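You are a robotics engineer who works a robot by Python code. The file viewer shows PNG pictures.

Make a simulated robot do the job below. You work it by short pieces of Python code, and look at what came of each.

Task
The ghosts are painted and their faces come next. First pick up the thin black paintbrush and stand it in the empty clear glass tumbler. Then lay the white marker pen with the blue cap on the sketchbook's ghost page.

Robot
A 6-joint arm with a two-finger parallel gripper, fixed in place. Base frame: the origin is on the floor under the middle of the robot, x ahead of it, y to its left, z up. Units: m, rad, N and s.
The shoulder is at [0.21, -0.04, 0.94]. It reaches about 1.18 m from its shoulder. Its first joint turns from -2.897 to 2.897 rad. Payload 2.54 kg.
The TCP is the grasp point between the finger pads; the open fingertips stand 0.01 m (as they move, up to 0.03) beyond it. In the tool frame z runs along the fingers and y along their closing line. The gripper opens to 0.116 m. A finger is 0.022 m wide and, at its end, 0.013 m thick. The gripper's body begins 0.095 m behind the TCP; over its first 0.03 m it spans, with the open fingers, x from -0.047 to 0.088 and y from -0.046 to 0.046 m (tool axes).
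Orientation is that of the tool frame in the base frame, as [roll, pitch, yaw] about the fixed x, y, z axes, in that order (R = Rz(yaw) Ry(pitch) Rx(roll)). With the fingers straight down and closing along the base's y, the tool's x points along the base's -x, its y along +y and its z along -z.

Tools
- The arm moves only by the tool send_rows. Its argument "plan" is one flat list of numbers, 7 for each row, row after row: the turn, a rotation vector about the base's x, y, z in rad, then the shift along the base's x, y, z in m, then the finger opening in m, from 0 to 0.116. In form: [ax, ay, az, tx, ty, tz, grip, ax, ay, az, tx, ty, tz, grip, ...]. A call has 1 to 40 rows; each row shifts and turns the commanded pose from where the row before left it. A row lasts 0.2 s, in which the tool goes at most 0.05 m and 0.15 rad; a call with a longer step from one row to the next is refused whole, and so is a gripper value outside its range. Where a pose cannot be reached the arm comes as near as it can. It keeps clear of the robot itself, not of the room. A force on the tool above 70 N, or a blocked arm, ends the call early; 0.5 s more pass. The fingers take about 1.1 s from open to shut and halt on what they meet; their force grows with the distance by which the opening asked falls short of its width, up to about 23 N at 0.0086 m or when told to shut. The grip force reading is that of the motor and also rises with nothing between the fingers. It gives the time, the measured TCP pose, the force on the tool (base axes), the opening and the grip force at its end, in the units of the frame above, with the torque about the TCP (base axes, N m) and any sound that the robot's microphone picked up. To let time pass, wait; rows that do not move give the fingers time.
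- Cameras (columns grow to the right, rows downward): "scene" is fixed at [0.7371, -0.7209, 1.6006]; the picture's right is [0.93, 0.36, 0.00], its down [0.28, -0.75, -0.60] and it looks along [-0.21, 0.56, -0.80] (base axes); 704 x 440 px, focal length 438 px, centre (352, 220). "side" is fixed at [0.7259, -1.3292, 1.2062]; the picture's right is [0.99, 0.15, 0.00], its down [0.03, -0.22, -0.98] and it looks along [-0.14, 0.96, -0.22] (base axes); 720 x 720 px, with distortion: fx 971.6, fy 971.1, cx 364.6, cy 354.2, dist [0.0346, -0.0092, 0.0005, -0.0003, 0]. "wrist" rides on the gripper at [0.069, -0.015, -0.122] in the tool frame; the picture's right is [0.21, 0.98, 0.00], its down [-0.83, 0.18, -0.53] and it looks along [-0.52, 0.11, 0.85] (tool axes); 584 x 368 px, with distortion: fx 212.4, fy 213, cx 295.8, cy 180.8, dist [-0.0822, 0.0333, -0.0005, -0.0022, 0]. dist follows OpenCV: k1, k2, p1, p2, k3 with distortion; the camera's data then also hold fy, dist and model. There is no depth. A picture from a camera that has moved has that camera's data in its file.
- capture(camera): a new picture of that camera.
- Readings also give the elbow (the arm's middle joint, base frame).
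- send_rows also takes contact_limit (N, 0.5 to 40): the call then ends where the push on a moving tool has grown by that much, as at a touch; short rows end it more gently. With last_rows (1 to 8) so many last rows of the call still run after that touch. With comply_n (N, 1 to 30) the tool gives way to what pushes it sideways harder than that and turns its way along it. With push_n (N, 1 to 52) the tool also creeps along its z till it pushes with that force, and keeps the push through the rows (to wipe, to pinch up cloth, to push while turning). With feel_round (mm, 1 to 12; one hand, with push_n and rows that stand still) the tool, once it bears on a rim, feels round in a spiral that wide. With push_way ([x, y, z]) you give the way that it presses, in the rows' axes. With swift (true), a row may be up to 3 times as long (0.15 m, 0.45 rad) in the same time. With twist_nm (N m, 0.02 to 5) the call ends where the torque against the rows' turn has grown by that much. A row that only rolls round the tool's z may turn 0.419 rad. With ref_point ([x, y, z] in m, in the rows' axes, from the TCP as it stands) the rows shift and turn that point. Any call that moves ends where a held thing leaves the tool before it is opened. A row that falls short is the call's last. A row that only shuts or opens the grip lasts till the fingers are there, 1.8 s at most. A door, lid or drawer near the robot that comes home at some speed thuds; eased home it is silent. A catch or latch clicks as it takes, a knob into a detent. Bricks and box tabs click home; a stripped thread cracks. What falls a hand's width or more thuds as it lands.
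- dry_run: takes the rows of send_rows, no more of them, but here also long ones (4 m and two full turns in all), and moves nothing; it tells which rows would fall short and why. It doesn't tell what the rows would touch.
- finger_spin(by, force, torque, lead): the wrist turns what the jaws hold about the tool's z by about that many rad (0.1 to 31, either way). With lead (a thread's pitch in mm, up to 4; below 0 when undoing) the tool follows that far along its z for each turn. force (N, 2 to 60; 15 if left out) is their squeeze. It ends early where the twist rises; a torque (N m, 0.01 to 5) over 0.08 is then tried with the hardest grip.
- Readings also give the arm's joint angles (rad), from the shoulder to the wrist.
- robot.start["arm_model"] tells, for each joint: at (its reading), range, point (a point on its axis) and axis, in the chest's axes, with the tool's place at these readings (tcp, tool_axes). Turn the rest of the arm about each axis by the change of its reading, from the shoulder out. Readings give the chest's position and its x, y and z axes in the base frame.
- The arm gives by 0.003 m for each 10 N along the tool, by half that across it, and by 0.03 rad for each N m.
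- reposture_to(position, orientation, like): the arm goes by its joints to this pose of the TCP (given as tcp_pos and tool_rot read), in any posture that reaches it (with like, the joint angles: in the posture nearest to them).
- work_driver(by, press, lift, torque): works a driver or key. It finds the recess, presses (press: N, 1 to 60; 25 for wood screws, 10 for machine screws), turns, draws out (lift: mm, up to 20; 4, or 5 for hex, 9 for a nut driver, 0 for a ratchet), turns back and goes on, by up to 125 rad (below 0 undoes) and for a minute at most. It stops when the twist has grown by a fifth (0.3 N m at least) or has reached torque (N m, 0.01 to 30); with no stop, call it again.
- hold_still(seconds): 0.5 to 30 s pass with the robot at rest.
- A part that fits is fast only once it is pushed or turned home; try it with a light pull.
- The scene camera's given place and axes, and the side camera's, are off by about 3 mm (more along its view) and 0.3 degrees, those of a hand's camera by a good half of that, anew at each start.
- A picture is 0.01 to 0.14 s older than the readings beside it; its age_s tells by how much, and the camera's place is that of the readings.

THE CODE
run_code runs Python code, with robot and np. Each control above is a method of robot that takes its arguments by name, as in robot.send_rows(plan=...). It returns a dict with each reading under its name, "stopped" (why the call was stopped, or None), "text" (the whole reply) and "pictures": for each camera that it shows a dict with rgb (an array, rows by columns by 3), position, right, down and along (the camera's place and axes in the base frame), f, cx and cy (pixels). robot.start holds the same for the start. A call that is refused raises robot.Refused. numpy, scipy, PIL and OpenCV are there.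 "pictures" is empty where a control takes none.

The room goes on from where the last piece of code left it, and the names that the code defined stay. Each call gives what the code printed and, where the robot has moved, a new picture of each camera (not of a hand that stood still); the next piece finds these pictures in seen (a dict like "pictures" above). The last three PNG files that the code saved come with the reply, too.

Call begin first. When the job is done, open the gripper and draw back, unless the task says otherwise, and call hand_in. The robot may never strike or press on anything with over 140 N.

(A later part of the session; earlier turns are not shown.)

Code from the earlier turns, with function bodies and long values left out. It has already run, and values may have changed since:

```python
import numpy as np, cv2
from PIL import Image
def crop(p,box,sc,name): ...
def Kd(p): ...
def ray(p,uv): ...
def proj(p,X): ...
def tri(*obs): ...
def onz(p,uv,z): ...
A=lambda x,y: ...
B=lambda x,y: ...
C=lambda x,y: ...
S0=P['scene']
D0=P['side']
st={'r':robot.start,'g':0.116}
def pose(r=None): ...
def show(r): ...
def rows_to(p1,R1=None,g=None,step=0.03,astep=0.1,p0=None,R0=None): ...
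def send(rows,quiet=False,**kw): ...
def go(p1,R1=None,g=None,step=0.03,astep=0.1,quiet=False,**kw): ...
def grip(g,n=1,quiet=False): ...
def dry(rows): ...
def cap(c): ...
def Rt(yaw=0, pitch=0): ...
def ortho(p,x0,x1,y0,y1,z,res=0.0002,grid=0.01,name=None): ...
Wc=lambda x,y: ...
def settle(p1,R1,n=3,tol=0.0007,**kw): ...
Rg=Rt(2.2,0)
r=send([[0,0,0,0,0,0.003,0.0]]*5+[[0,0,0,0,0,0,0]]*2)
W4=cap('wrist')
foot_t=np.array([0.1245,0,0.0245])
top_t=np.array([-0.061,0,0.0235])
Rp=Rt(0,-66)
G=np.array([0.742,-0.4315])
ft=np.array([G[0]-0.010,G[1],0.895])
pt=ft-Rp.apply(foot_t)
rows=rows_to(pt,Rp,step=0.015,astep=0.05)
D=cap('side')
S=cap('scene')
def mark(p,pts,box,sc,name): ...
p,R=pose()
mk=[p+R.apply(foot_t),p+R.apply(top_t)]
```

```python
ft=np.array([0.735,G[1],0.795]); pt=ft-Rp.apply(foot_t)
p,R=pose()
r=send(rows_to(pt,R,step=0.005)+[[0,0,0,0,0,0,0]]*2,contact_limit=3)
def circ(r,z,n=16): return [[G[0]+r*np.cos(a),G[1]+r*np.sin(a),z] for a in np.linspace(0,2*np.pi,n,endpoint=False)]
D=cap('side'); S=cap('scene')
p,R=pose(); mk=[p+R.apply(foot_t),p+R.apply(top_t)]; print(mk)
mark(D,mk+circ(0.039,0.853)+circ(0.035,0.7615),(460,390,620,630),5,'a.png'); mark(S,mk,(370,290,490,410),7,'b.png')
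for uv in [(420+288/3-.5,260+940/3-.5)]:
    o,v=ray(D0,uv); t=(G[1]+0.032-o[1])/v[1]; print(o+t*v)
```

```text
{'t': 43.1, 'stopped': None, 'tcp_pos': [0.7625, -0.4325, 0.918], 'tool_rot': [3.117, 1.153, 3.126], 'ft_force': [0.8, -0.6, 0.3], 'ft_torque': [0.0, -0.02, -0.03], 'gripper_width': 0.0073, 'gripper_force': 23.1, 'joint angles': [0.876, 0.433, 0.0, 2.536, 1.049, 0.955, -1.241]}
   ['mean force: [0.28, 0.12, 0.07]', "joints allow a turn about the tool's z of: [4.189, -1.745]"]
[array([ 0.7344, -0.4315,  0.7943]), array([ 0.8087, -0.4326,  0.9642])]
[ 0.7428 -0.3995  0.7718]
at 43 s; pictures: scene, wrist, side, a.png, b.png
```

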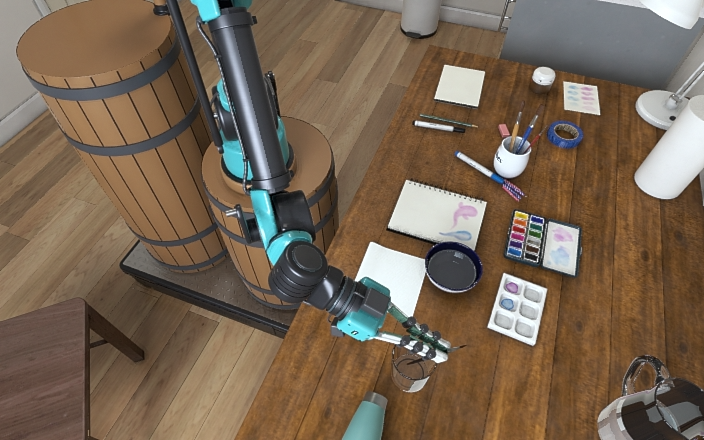

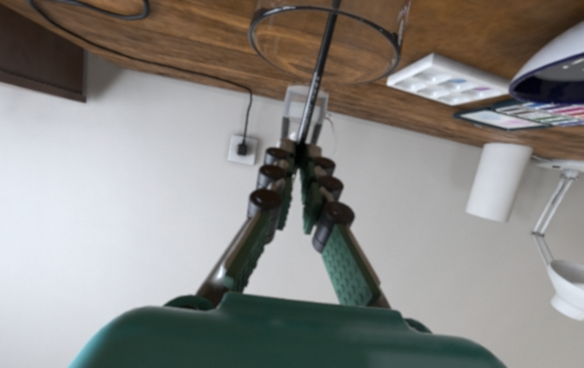

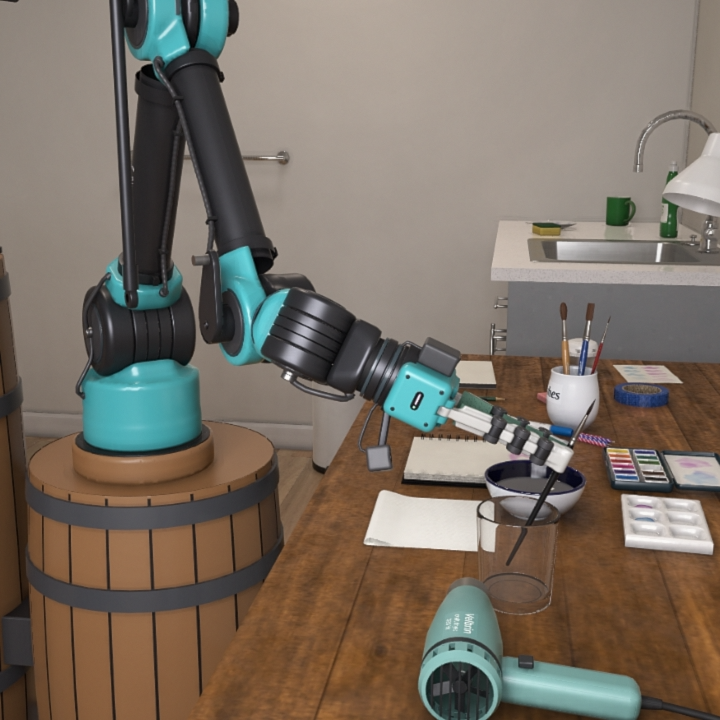

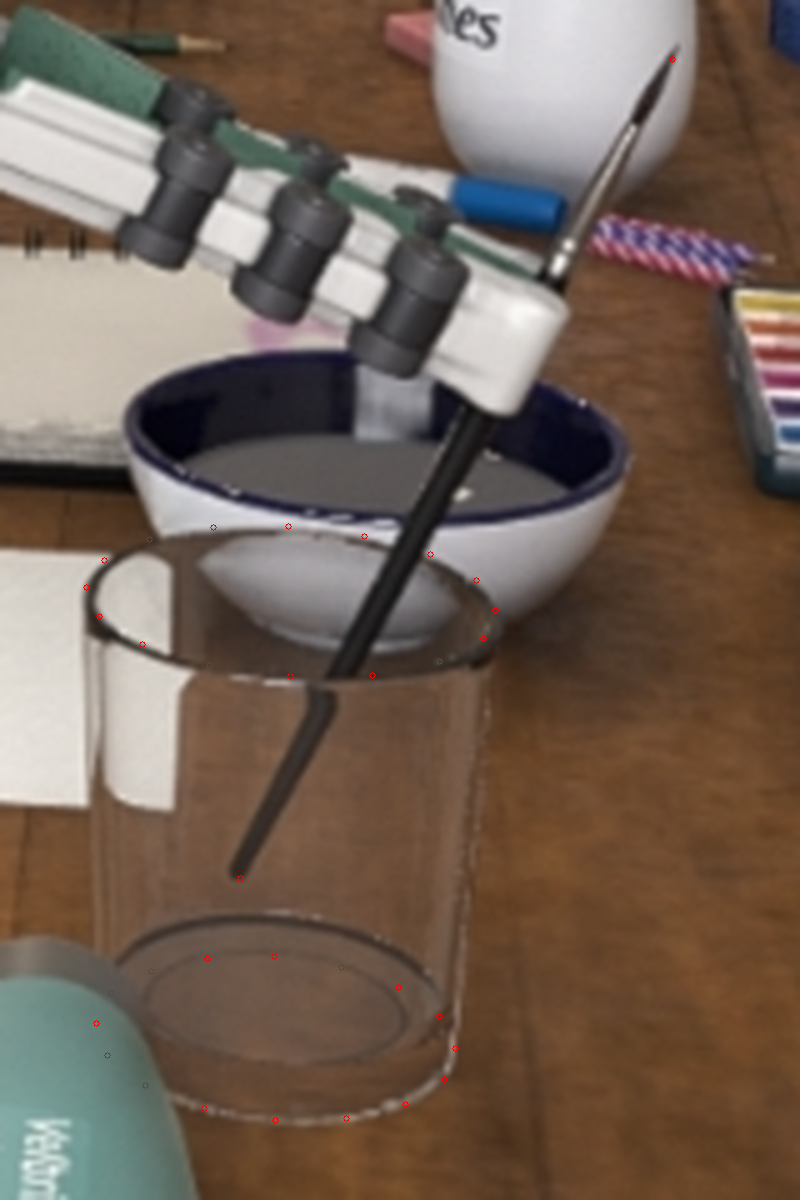

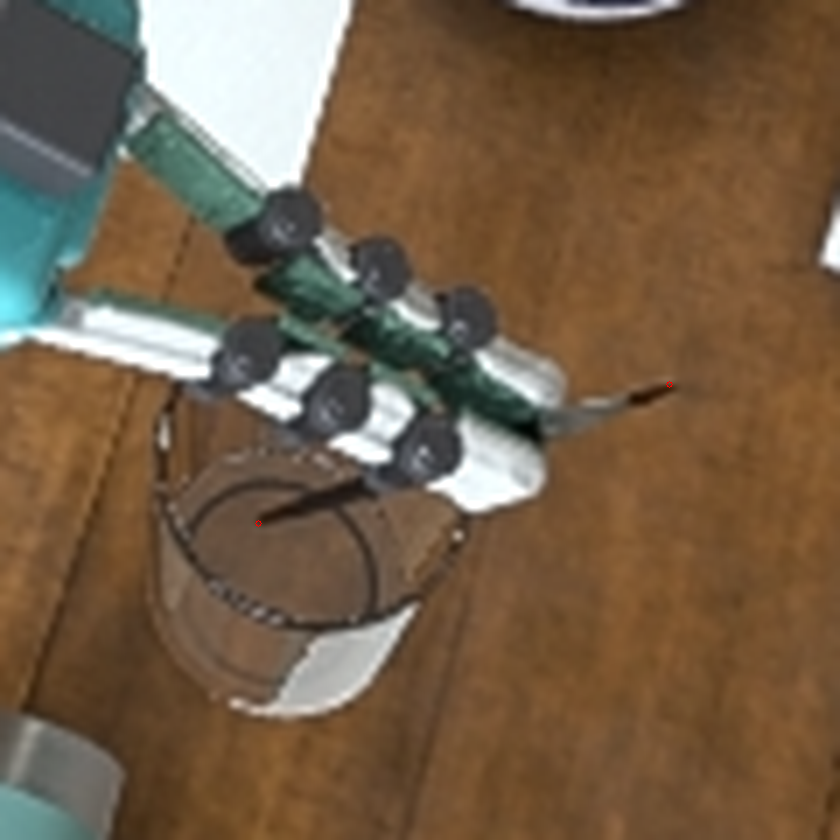

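```python
r=send([[0,0,0,0,0,-0.004,0]]*4+[[0,0,0,0,0,0,0]]*2,contact_limit=3)
for i in range(5):
    r=send([[0,0,0,0,0,-0.001,0]]*2+[[0,0,0,0,0,0,0]]*3,contact_limit=2,quiet=True)
    p,R=pose(); mf=r.get('mean force'); print(p+R.apply(foot_t),mf,r['ft_torque'],r['stopped'])
    if r['stopped'] or (mf is not None and mf[2]>0.8): break
D=cap('side'); S=cap('scene')
p,R=pose(); mk=[p+R.apply(foot_t),p+R.apply(top_t)]; print(mk)
mark(D,mk,(460,390,620,630),5,'a.png'); mark(S,mk,(370,290,490,410),7,'b.png')
```

```text
{'t': 44.7, 'stopped': None, 'tcp_pos': [0.7626, -0.432, 0.9021], 'tool_rot': [3.117, 1.153, 3.126], 'ft_force': [0.1, 0.1, 0.7], 'ft_torque': [0.01, 0.02, 0.04], 'gripper_width': 0.0073, 'gripper_force': 22.6, 'joint angles': [0.876, 0.466, 0.0, 2.576, 1.049, 0.953, -1.241]}
   ['mean force: [0.06, 0.43, -0.07]', "joints allow a turn about the tool's z of: [4.189, -1.745]"]
[ 0.7332 -0.4311  0.7777] [-0.26, 0.47, 0.3] [-0.02, -0.03, 0.03] None
[ 0.7323 -0.4302  0.7736] [-0.04, -0.07, -0.2] [0.0, 0.01, 0.0] None
{'t': 48.2, 'stopped': "stopped in row 3: the force on the tool changed by as much as was asked; the commanded pose now lies on the row's line, as far along as the tool got", 'tcp_pos': [0.7623, -0.4328, 0.8979], 'tool_rot': [3.117, 1.153, 3.126], 'ft_force': [0.3, -0.2, -1.2], 'ft_torque': [0.02, 0.0, 0.03], 'gripper_width': 0.0073, 'gripper_force': 22.5, 'joint angles': [0.874, 0.478, 0.0, 2.59, 1.049, 0.953, -1.239]}
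   ["joints allow a turn about the tool's z of: [4.189, -1.745]", "stopped in row 3: the force on the tool changed by as much as was asked; the commanded pose now lies on the row's line, as far along as the tool got"]
[ 0.7342 -0.4318  0.7742] None [0.02, 0.0, 0.03] stopped in row 3: the force on the tool changed by as much as was asked; the commanded pose now lies on the row's line, as far along as the tool got
[array([ 0.7342, -0.4318,  0.7742]), array([ 0.8085, -0.4329,  0.9441])]
at 48 s; pictures: scene, wrist, side, a.png, b.png
```

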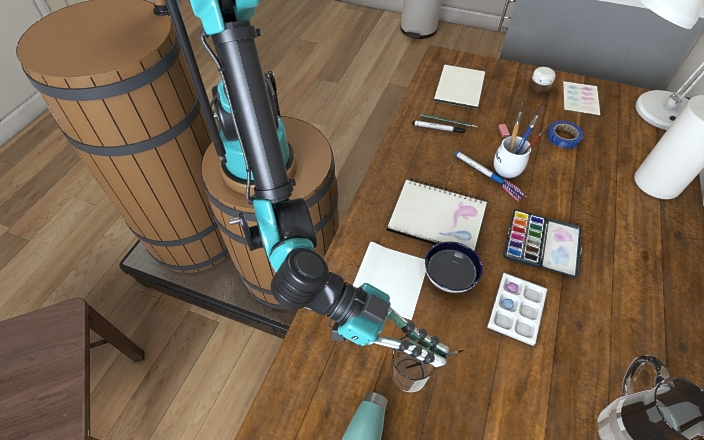

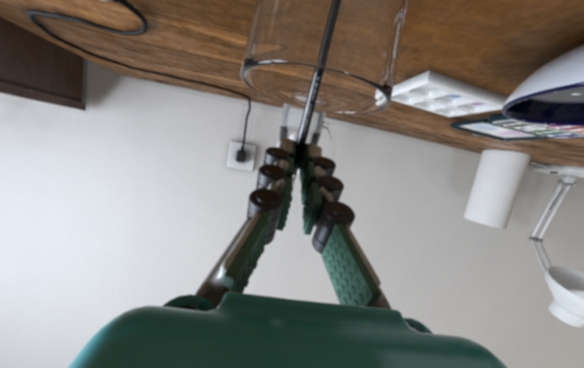

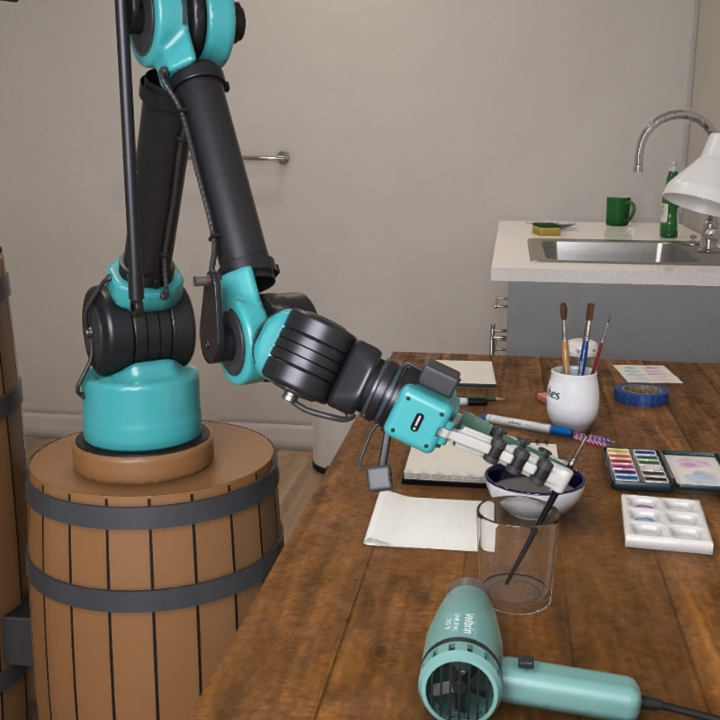

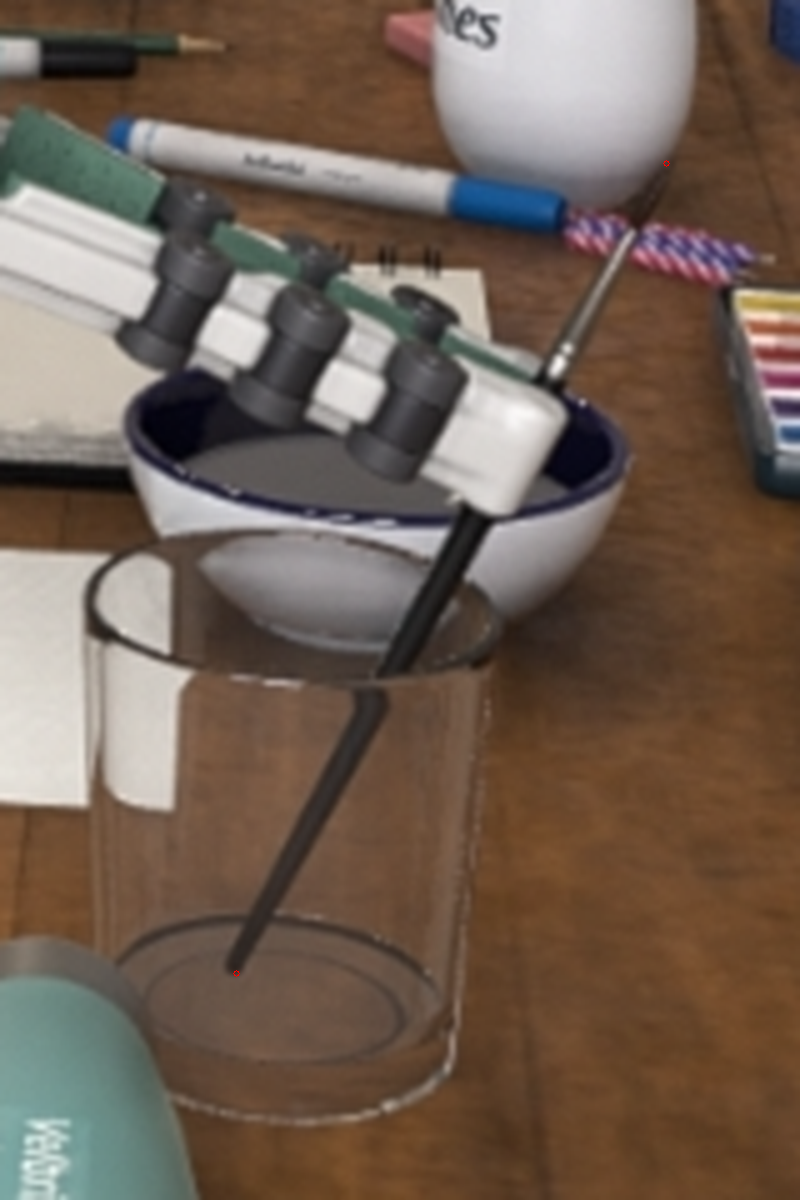

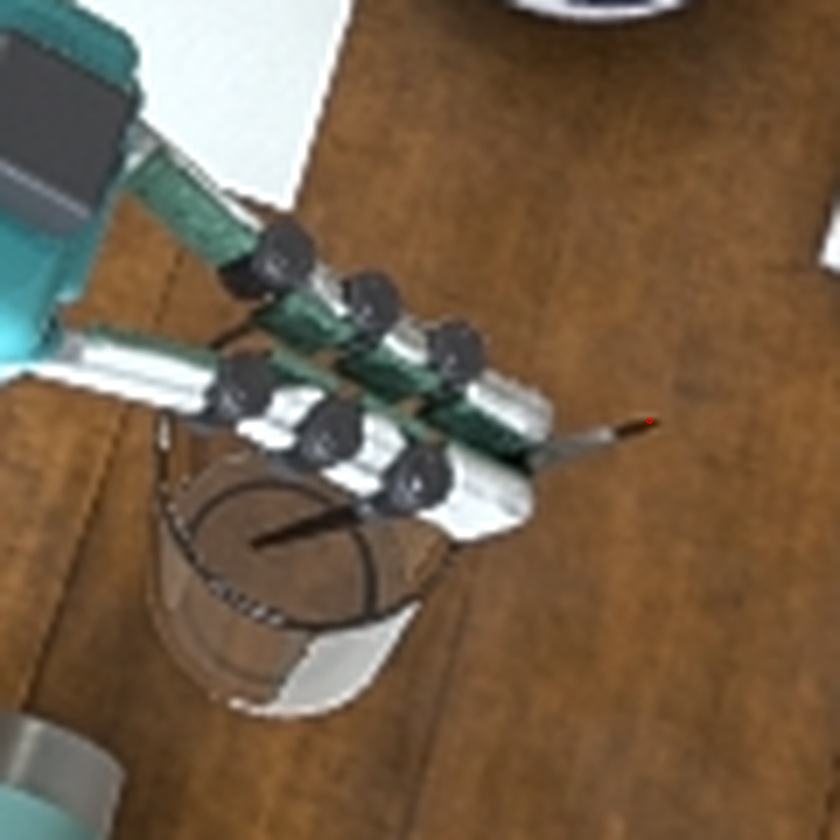

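```python
r=send([[0,0,0,0,0,0,0.007]]*2+[[0,0,0,0,0,0,0.011]]*4+[[0,0,0,0,0,0,0.016]]*3+[[0,0,0,0,0,0,0.024]]*4)
D=cap('side'); S=cap('scene')
mark(D,mk,(460,390,620,630),5,'a.png'); mark(S,mk,(370,290,490,410),7,'b.png')
```

```text
{'t': 51.9, 'stopped': None, 'tcp_pos': [0.7621, -0.4319, 0.8971], 'tool_rot': [3.119, 1.151, 3.126], 'ft_force': [0.4, 0.0, 0.4], 'ft_torque': [-0.03, 0.01, -0.01], 'gripper_width': 0.0245, 'gripper_force': 0.0, 'joint angles': [0.876, 0.478, 0.0, 2.59, 1.047, 0.955, -1.241]}
   ['mean force: [0.07, 0.0, -0.07]', "joints allow a turn about the tool's z of: [4.189, -1.745]"]
at 52 s; pictures: scene, wrist, side, a.png, b.png
```

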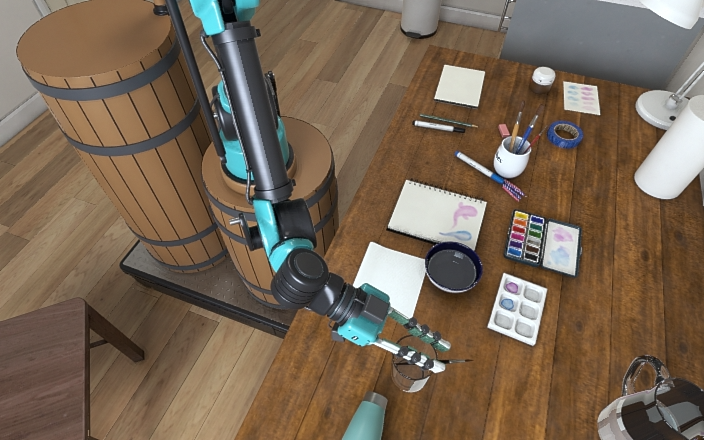

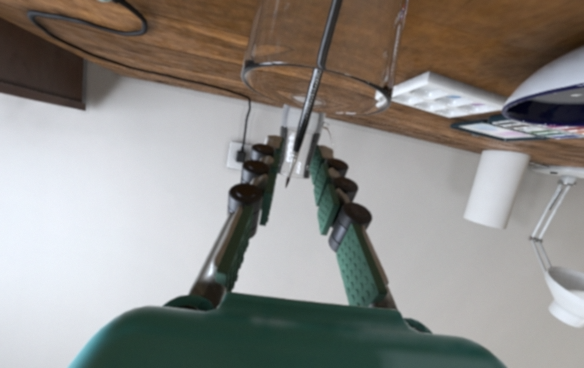

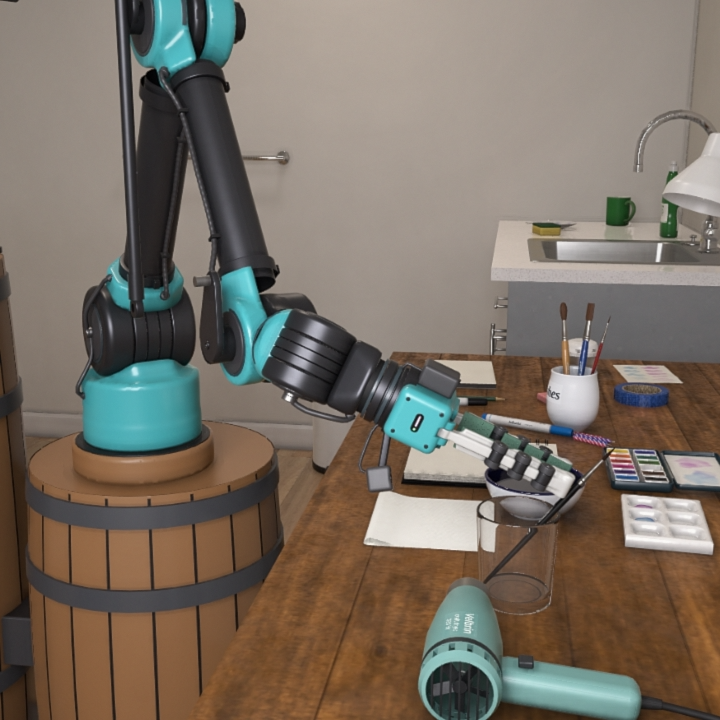

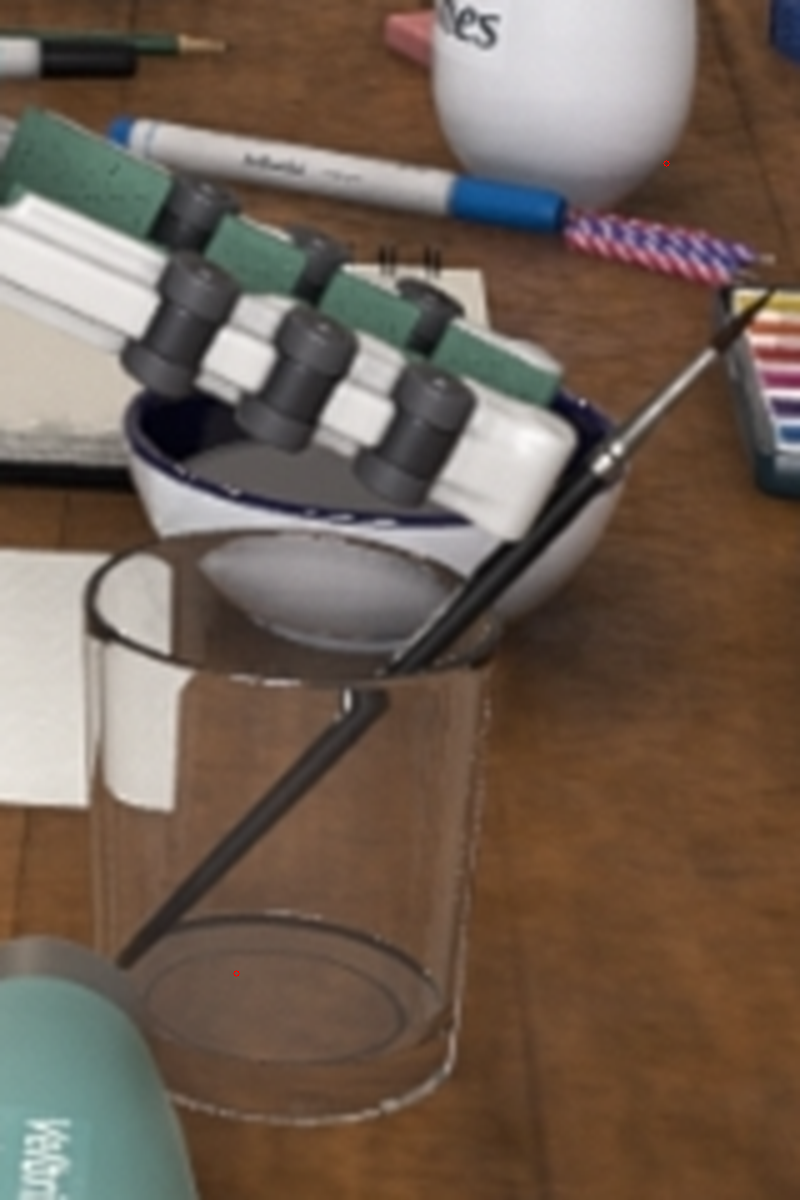

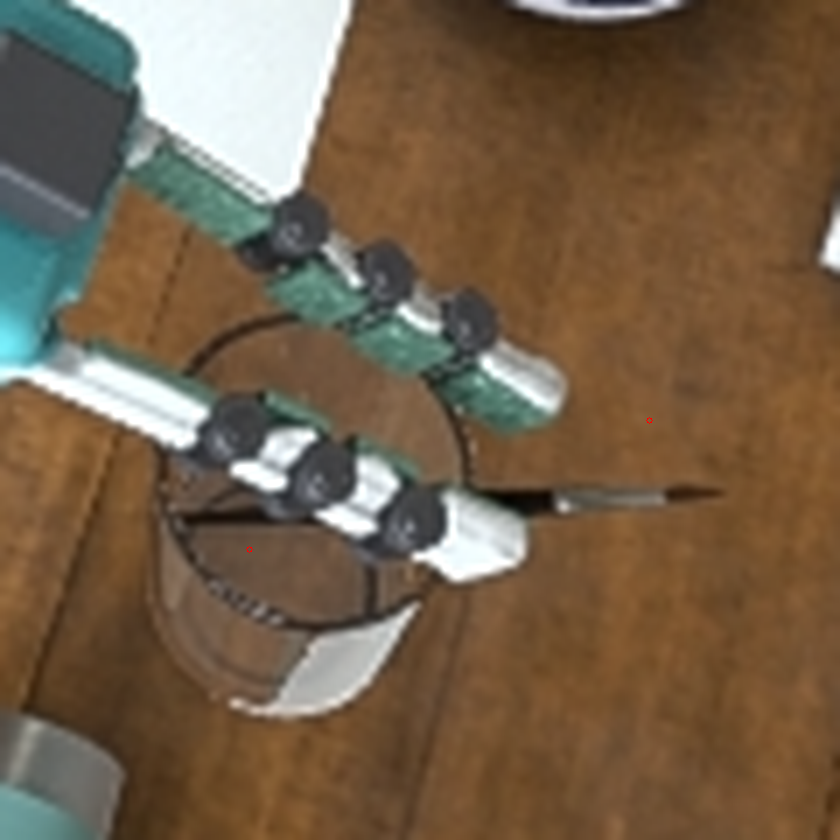

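```python
p,R=pose()
go(p+np.array([-0.03,0,0.03]),R,step=0.008,quiet=True)
go([0.70,-0.40,1.05],R,step=0.025,quiet=True)
for k,(a,b) in {'tan top':(A(868,50),B(747,42)),'tan ferrule':(A(843,152),B(752,160)),'blue top':(A(955,66),B(835,42)),'red top':(A(978,160),B(896,85))}.items(): print(k,*tri((S0,a),(D0,b)))
go([0.70,0.0,1.03],Rt(-22),g=0.06,step=0.03,astep=0.08,quiet=True)
r=go([0.72,0.15,0.97],Rt(-22),g=0.09,step=0.025)
W5=cap('wrist'); ortho(W5,0.64,0.90,0.06,0.24,0.769,res=0.00022,name='a.png');
crop(cap('side'),(460,390,640,630),4,'b.png')
```

```text
tan top [0.8116 0.1997 0.9511] [0.0002, 0.0002]
tan ferrule [0.8166 0.187  0.895 ] [0.0005, 0.0005]
blue top [0.8543 0.2013 0.9519] [0.0005, 0.0005]
red top [0.8768 0.1454 0.9414] [0.0011, 0.0011]
{'t': 61.2, 'stopped': None, 'tcp_pos': [0.7215, 0.1501, 0.9677], 'tool_rot': [3.137, -0.002, 2.757], 'ft_force': [0.1, -0.9, -0.1], 'ft_torque': [-0.01, 0.04, 0.0], 'gripper_width': 0.0903, 'gripper_force': 0.1, 'joint angles': [-0.353, 0.19, 0.0, 1.997, 0.007, 1.569, 0.735]}
   ["joints allow a turn about the tool's z of: [2.269, -3.665]"]
at 61 s; pictures: scene, wrist, side, a.png, b.png
```

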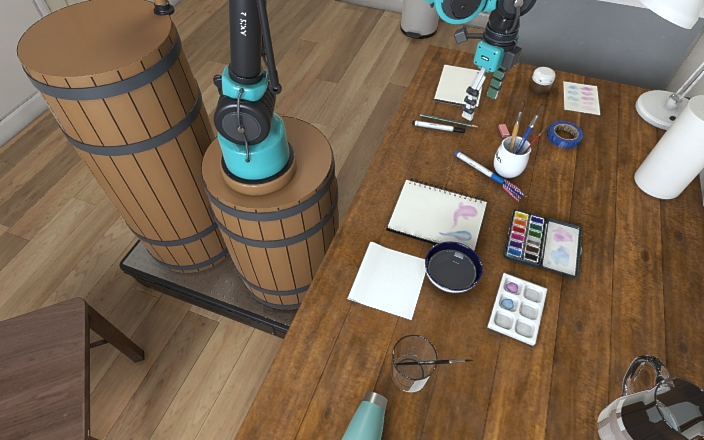

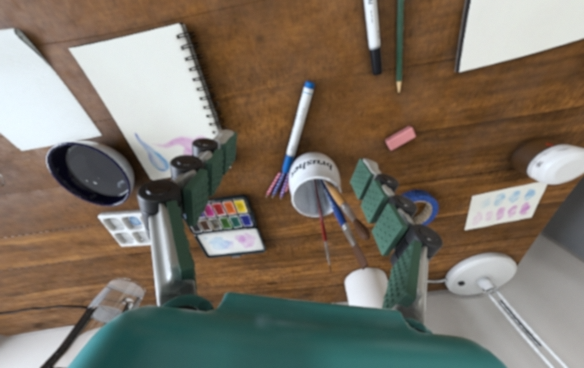

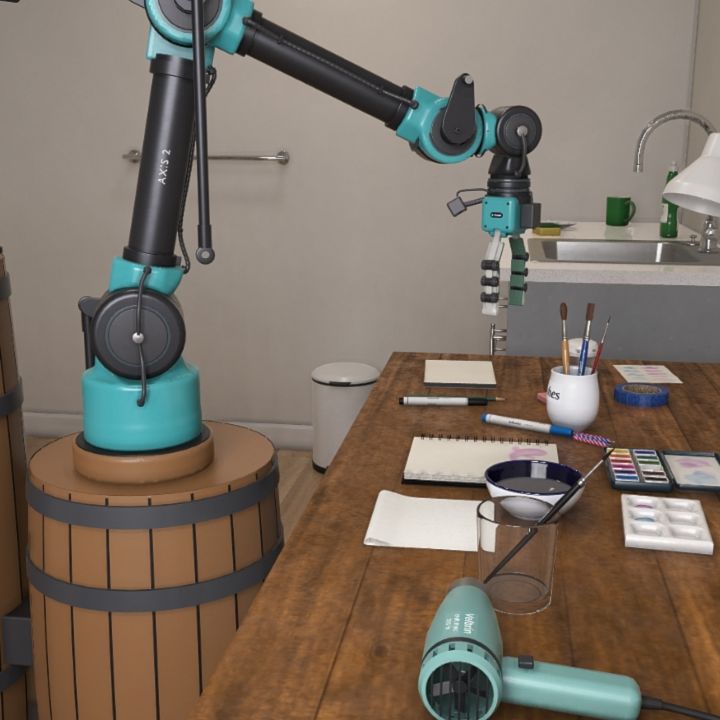

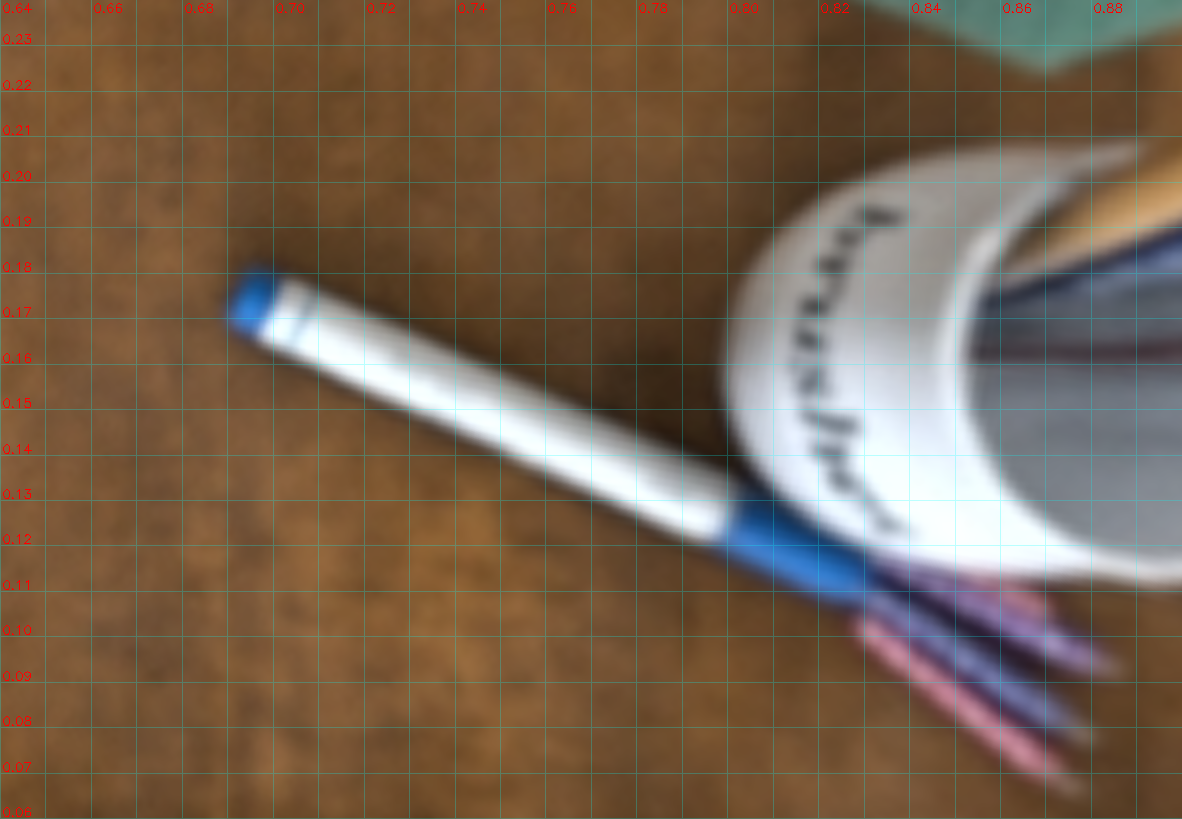

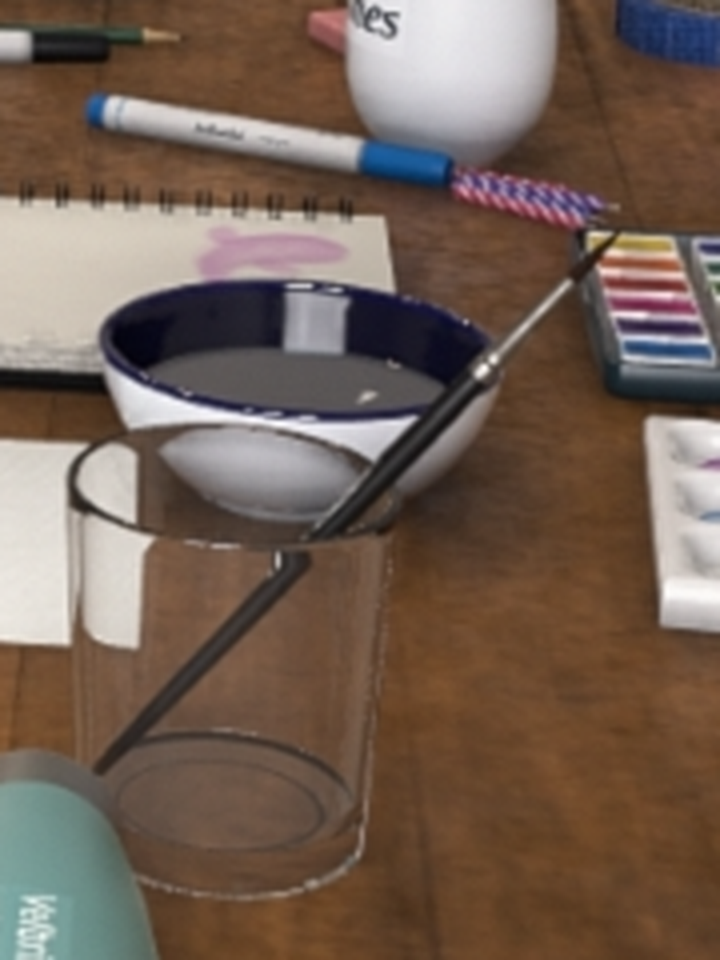

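```python
Rm=Rt(-24.4)
M=np.array([0.746,0.1515,0.0])
grip(0.034,1,quiet=True)
go(M+[-0.01,0,0.90],Rm,step=0.015,quiet=True)
go(M+[0,0,0.825],Rm,step=0.008,quiet=True,contact_limit=4)
settle(M+[0,0,0.825],Rm,n=2)
W6=cap('wrist'); ortho(W6,0.66,0.86,0.08,0.22,0.769,res=0.0002,name='a.png');
crop(cap('side'),(450,250,650,460),5,'b.png')
crop(cap('scene'),(430,60,560,210),6,'c.png')
```

```text
{'t': 68.5, 'stopped': None, 'tcp_pos': [0.7461, 0.152, 0.8253], 'tool_rot': [-3.141, 0.001, 2.716], 'ft_force': [-0.2, 0.1, 0.5], 'ft_torque': [-0.01, 0.03, 0.04], 'gripper_width': 0.0336, 'gripper_force': 0.1, 'joint angles': [-0.344, 0.426, 0.0, 2.337, -0.002, 1.569, 0.771]}
   ["joints allow a turn about the tool's z of: [2.094, -3.665]"]
at 69 s; pictures: scene, wrist, side, a.png, b.png, c.png
```

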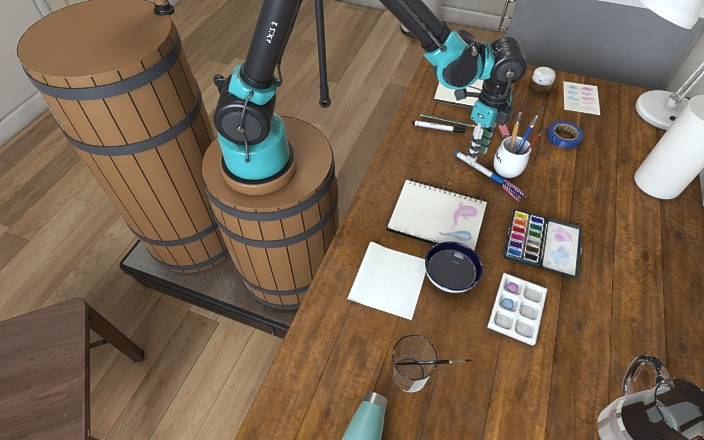

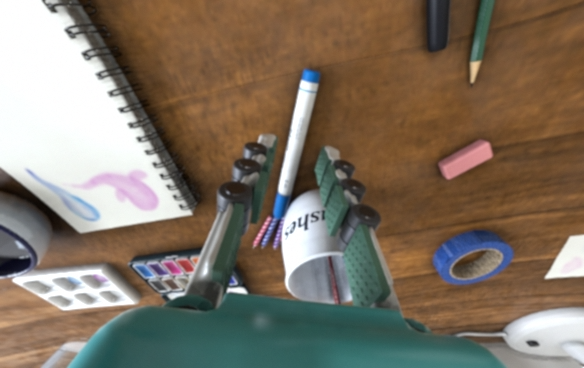

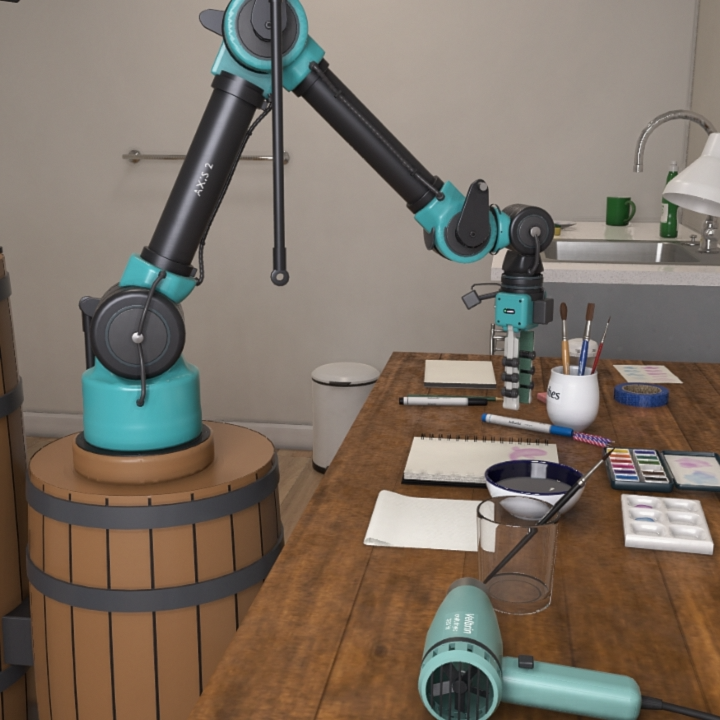

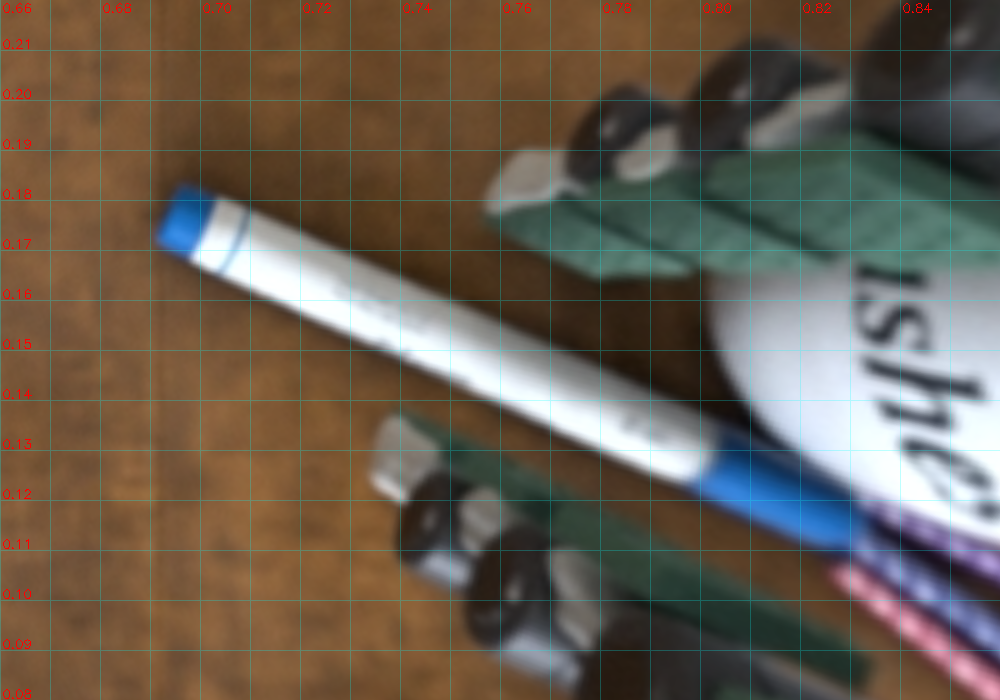

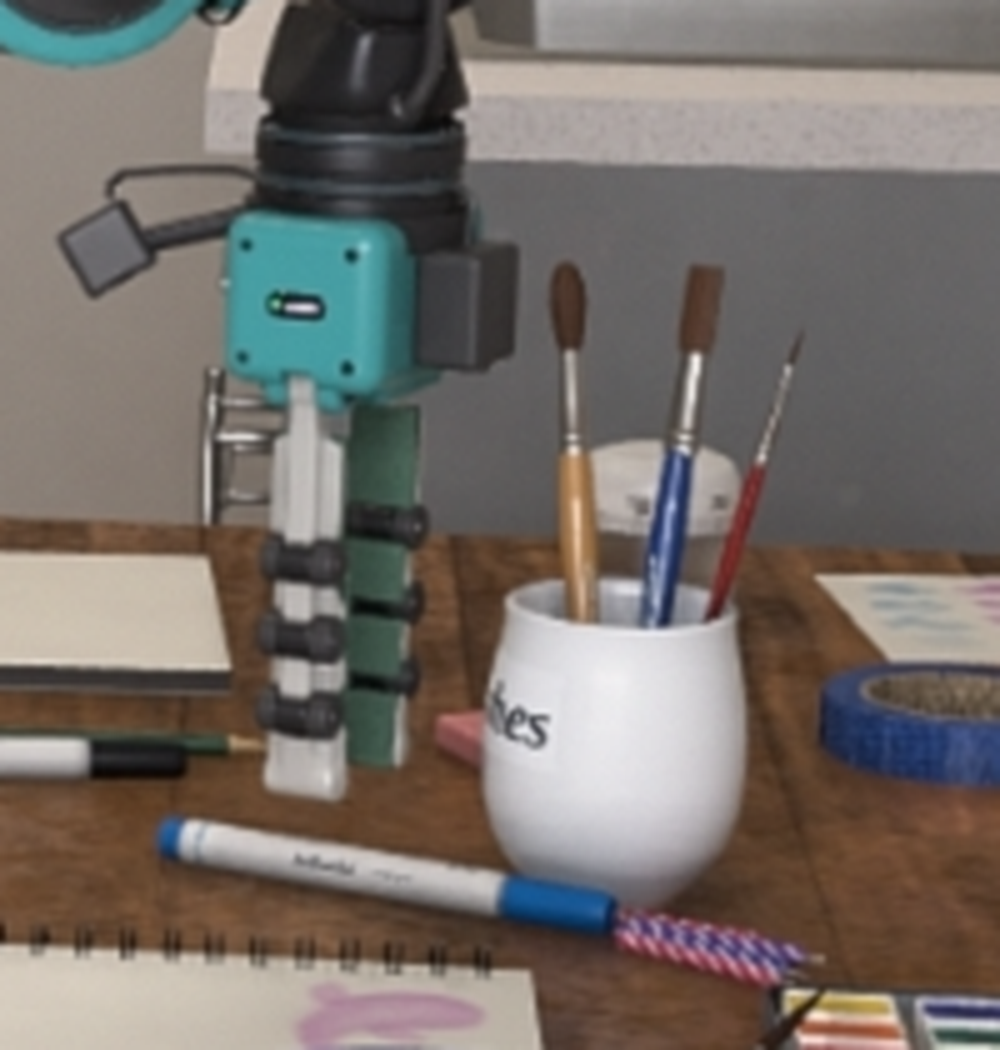

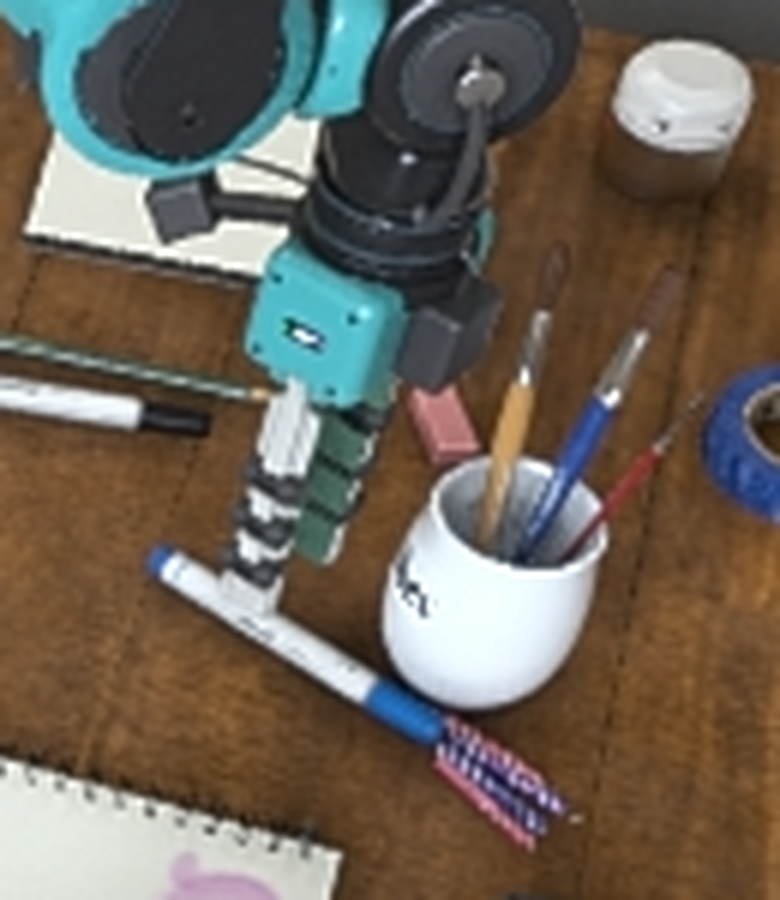

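```python
p,R=pose()
dz=0.7935-p[2]
r=send([[0,0,0,0,0,dz/10,0.034]]*10+[[0,0,0,0,0,0,0.034]]*2,contact_limit=3)
W7=cap('wrist'); crop(W7,(210,30,390,270),4.5,'a.png')
crop(cap('side'),(450,280,650,460),5,'b.png')
```

```text
{'t': 71.2, 'stopped': None, 'tcp_pos': [0.7468, 0.1517, 0.7932], 'tool_rot': [-3.141, 0.001, 2.716], 'ft_force': [-0.1, -0.7, -0.2], 'ft_torque': [0.0, 0.04, -0.01], 'gripper_width': 0.0336, 'gripper_force': 0.0, 'joint angles': [-0.344, 0.482, 0.0, 2.414, -0.002, 1.569, 0.773]}
   ['mean force: [0.08, 0.03, -0.04]', "joints allow a turn about the tool's z of: [2.094, -3.665]"]
at 71 s; pictures: scene, wrist, side, a.png, b.png
```

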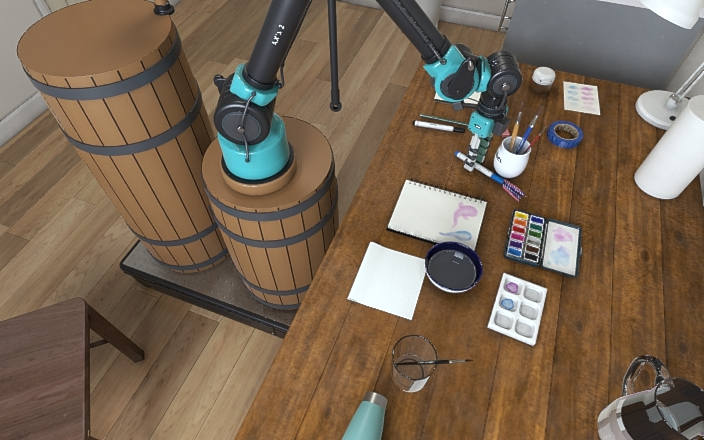

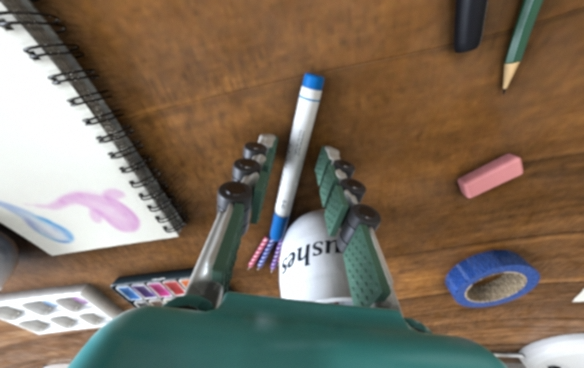

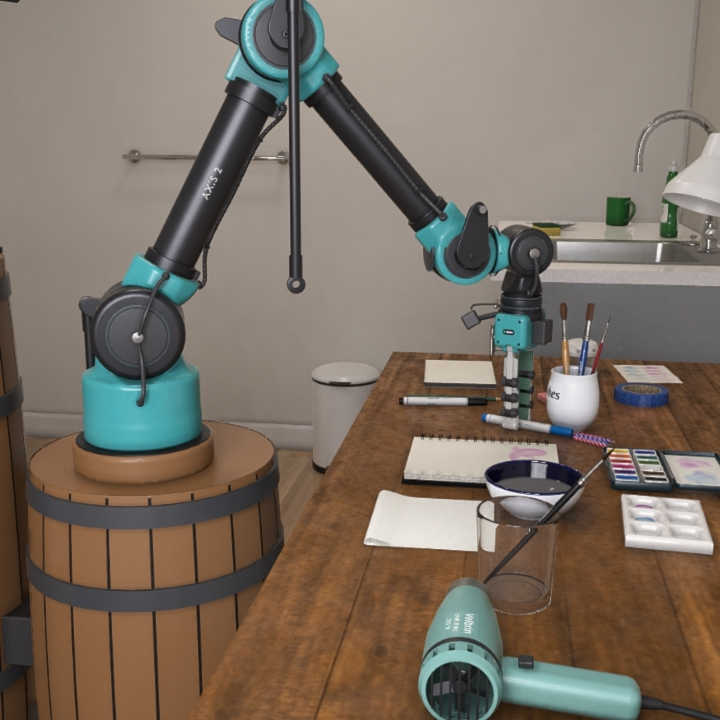

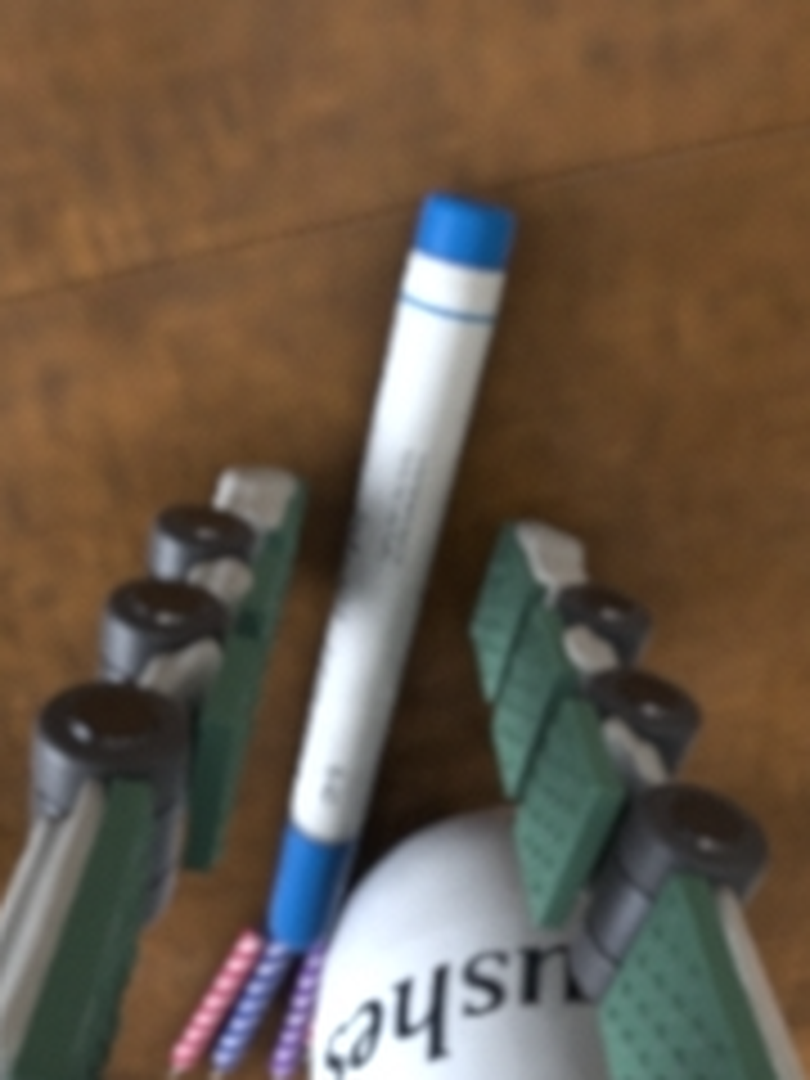

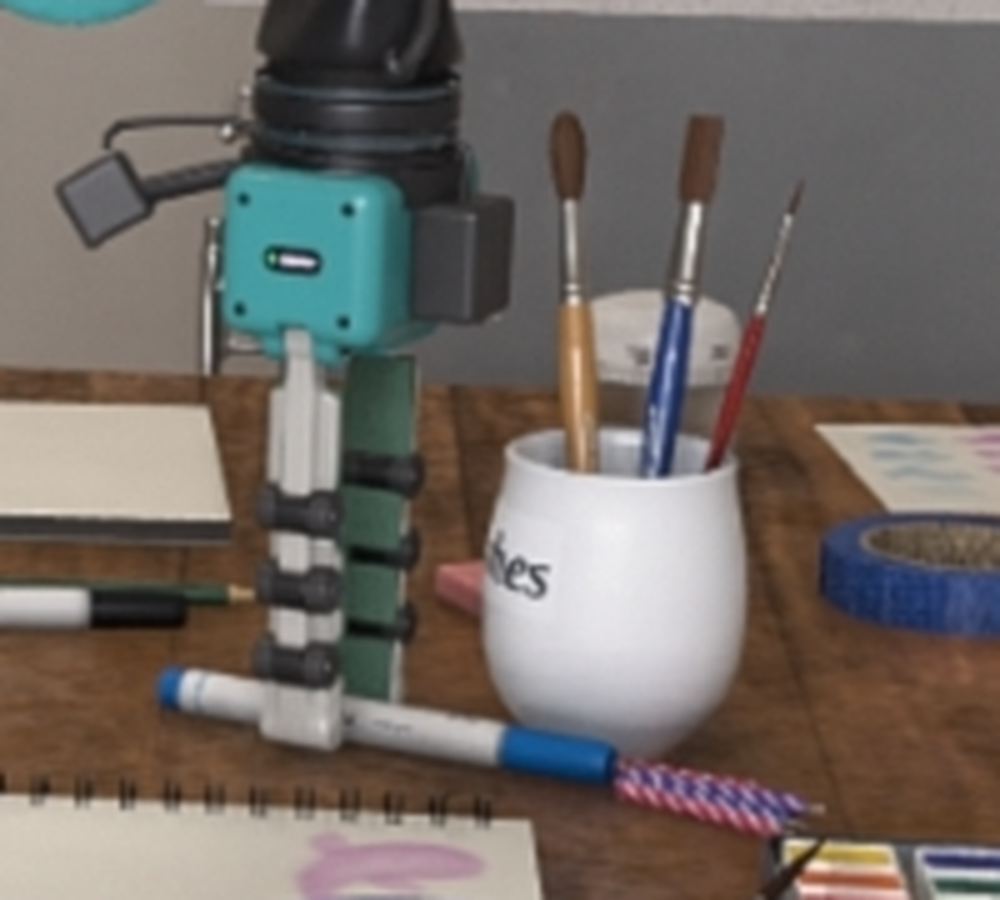

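```python
r=send([[0,0,0,0,0,0,g] for g in [0.028,0.023,0.019,0.016,0.013,0.010,0.007,0.007,0.007]])
ax=np.array([np.cos(np.radians(-24.4)),np.sin(np.radians(-24.4)),0]); nn=np.array([-ax[1],ax[0],0])
g=0.007
if 0.011<r['gripper_width']<0.019:
    d1=-0.003*ax+[0,0,0.0012]; d2=-0.005*ax-0.001*nn+[0,0,0.0003]
    r=send([[0,0,0,*d1,g]]*3+[[0,0,0,*d2,g]]*7+[[0,0,0,0,0,0,g]],contact_limit=4)
W7=cap('wrist'); crop(W7,(210,30,390,270),4.5,'a.png')
crop(cap('side'),(430,280,630,460),5,'b.png')
```

```text
{'t': 74.1, 'stopped': None, 'tcp_pos': [0.747, 0.1514, 0.7931], 'tool_rot': [3.139, 0.006, 2.712], 'ft_force': [-0.1, -0.5, 1.5], 'ft_torque': [0.01, 0.02, -0.02], 'gripper_width': 0.0135, 'gripper_force': 14.7, 'joint angles': [-0.344, 0.48, 0.0, 2.416, -0.002, 1.566, 0.773]}
   ['mean force: [0.09, -0.09, 0.33]', "joints allow a turn about the tool's z of: [2.094, -3.665]"]
{'t': 76.7, 'stopped': None, 'tcp_pos': [0.7024, 0.1651, 0.7988], 'tool_rot': [3.139, 0.006, 2.712], 'ft_force': [-0.4, -1.1, -0.6], 'ft_torque': [-0.01, -0.02, -0.03], 'gripper_width': 0.0135, 'gripper_force': 14.6, 'joint angles': [-0.394, 0.412, 0.0, 2.443, -0.002, 1.566, 0.824]}
   ["joints allow a turn about the tool's z of: [2.094, -3.84]"]
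at 77 s; pictures: scene, wrist, side, a.png, b.png
```

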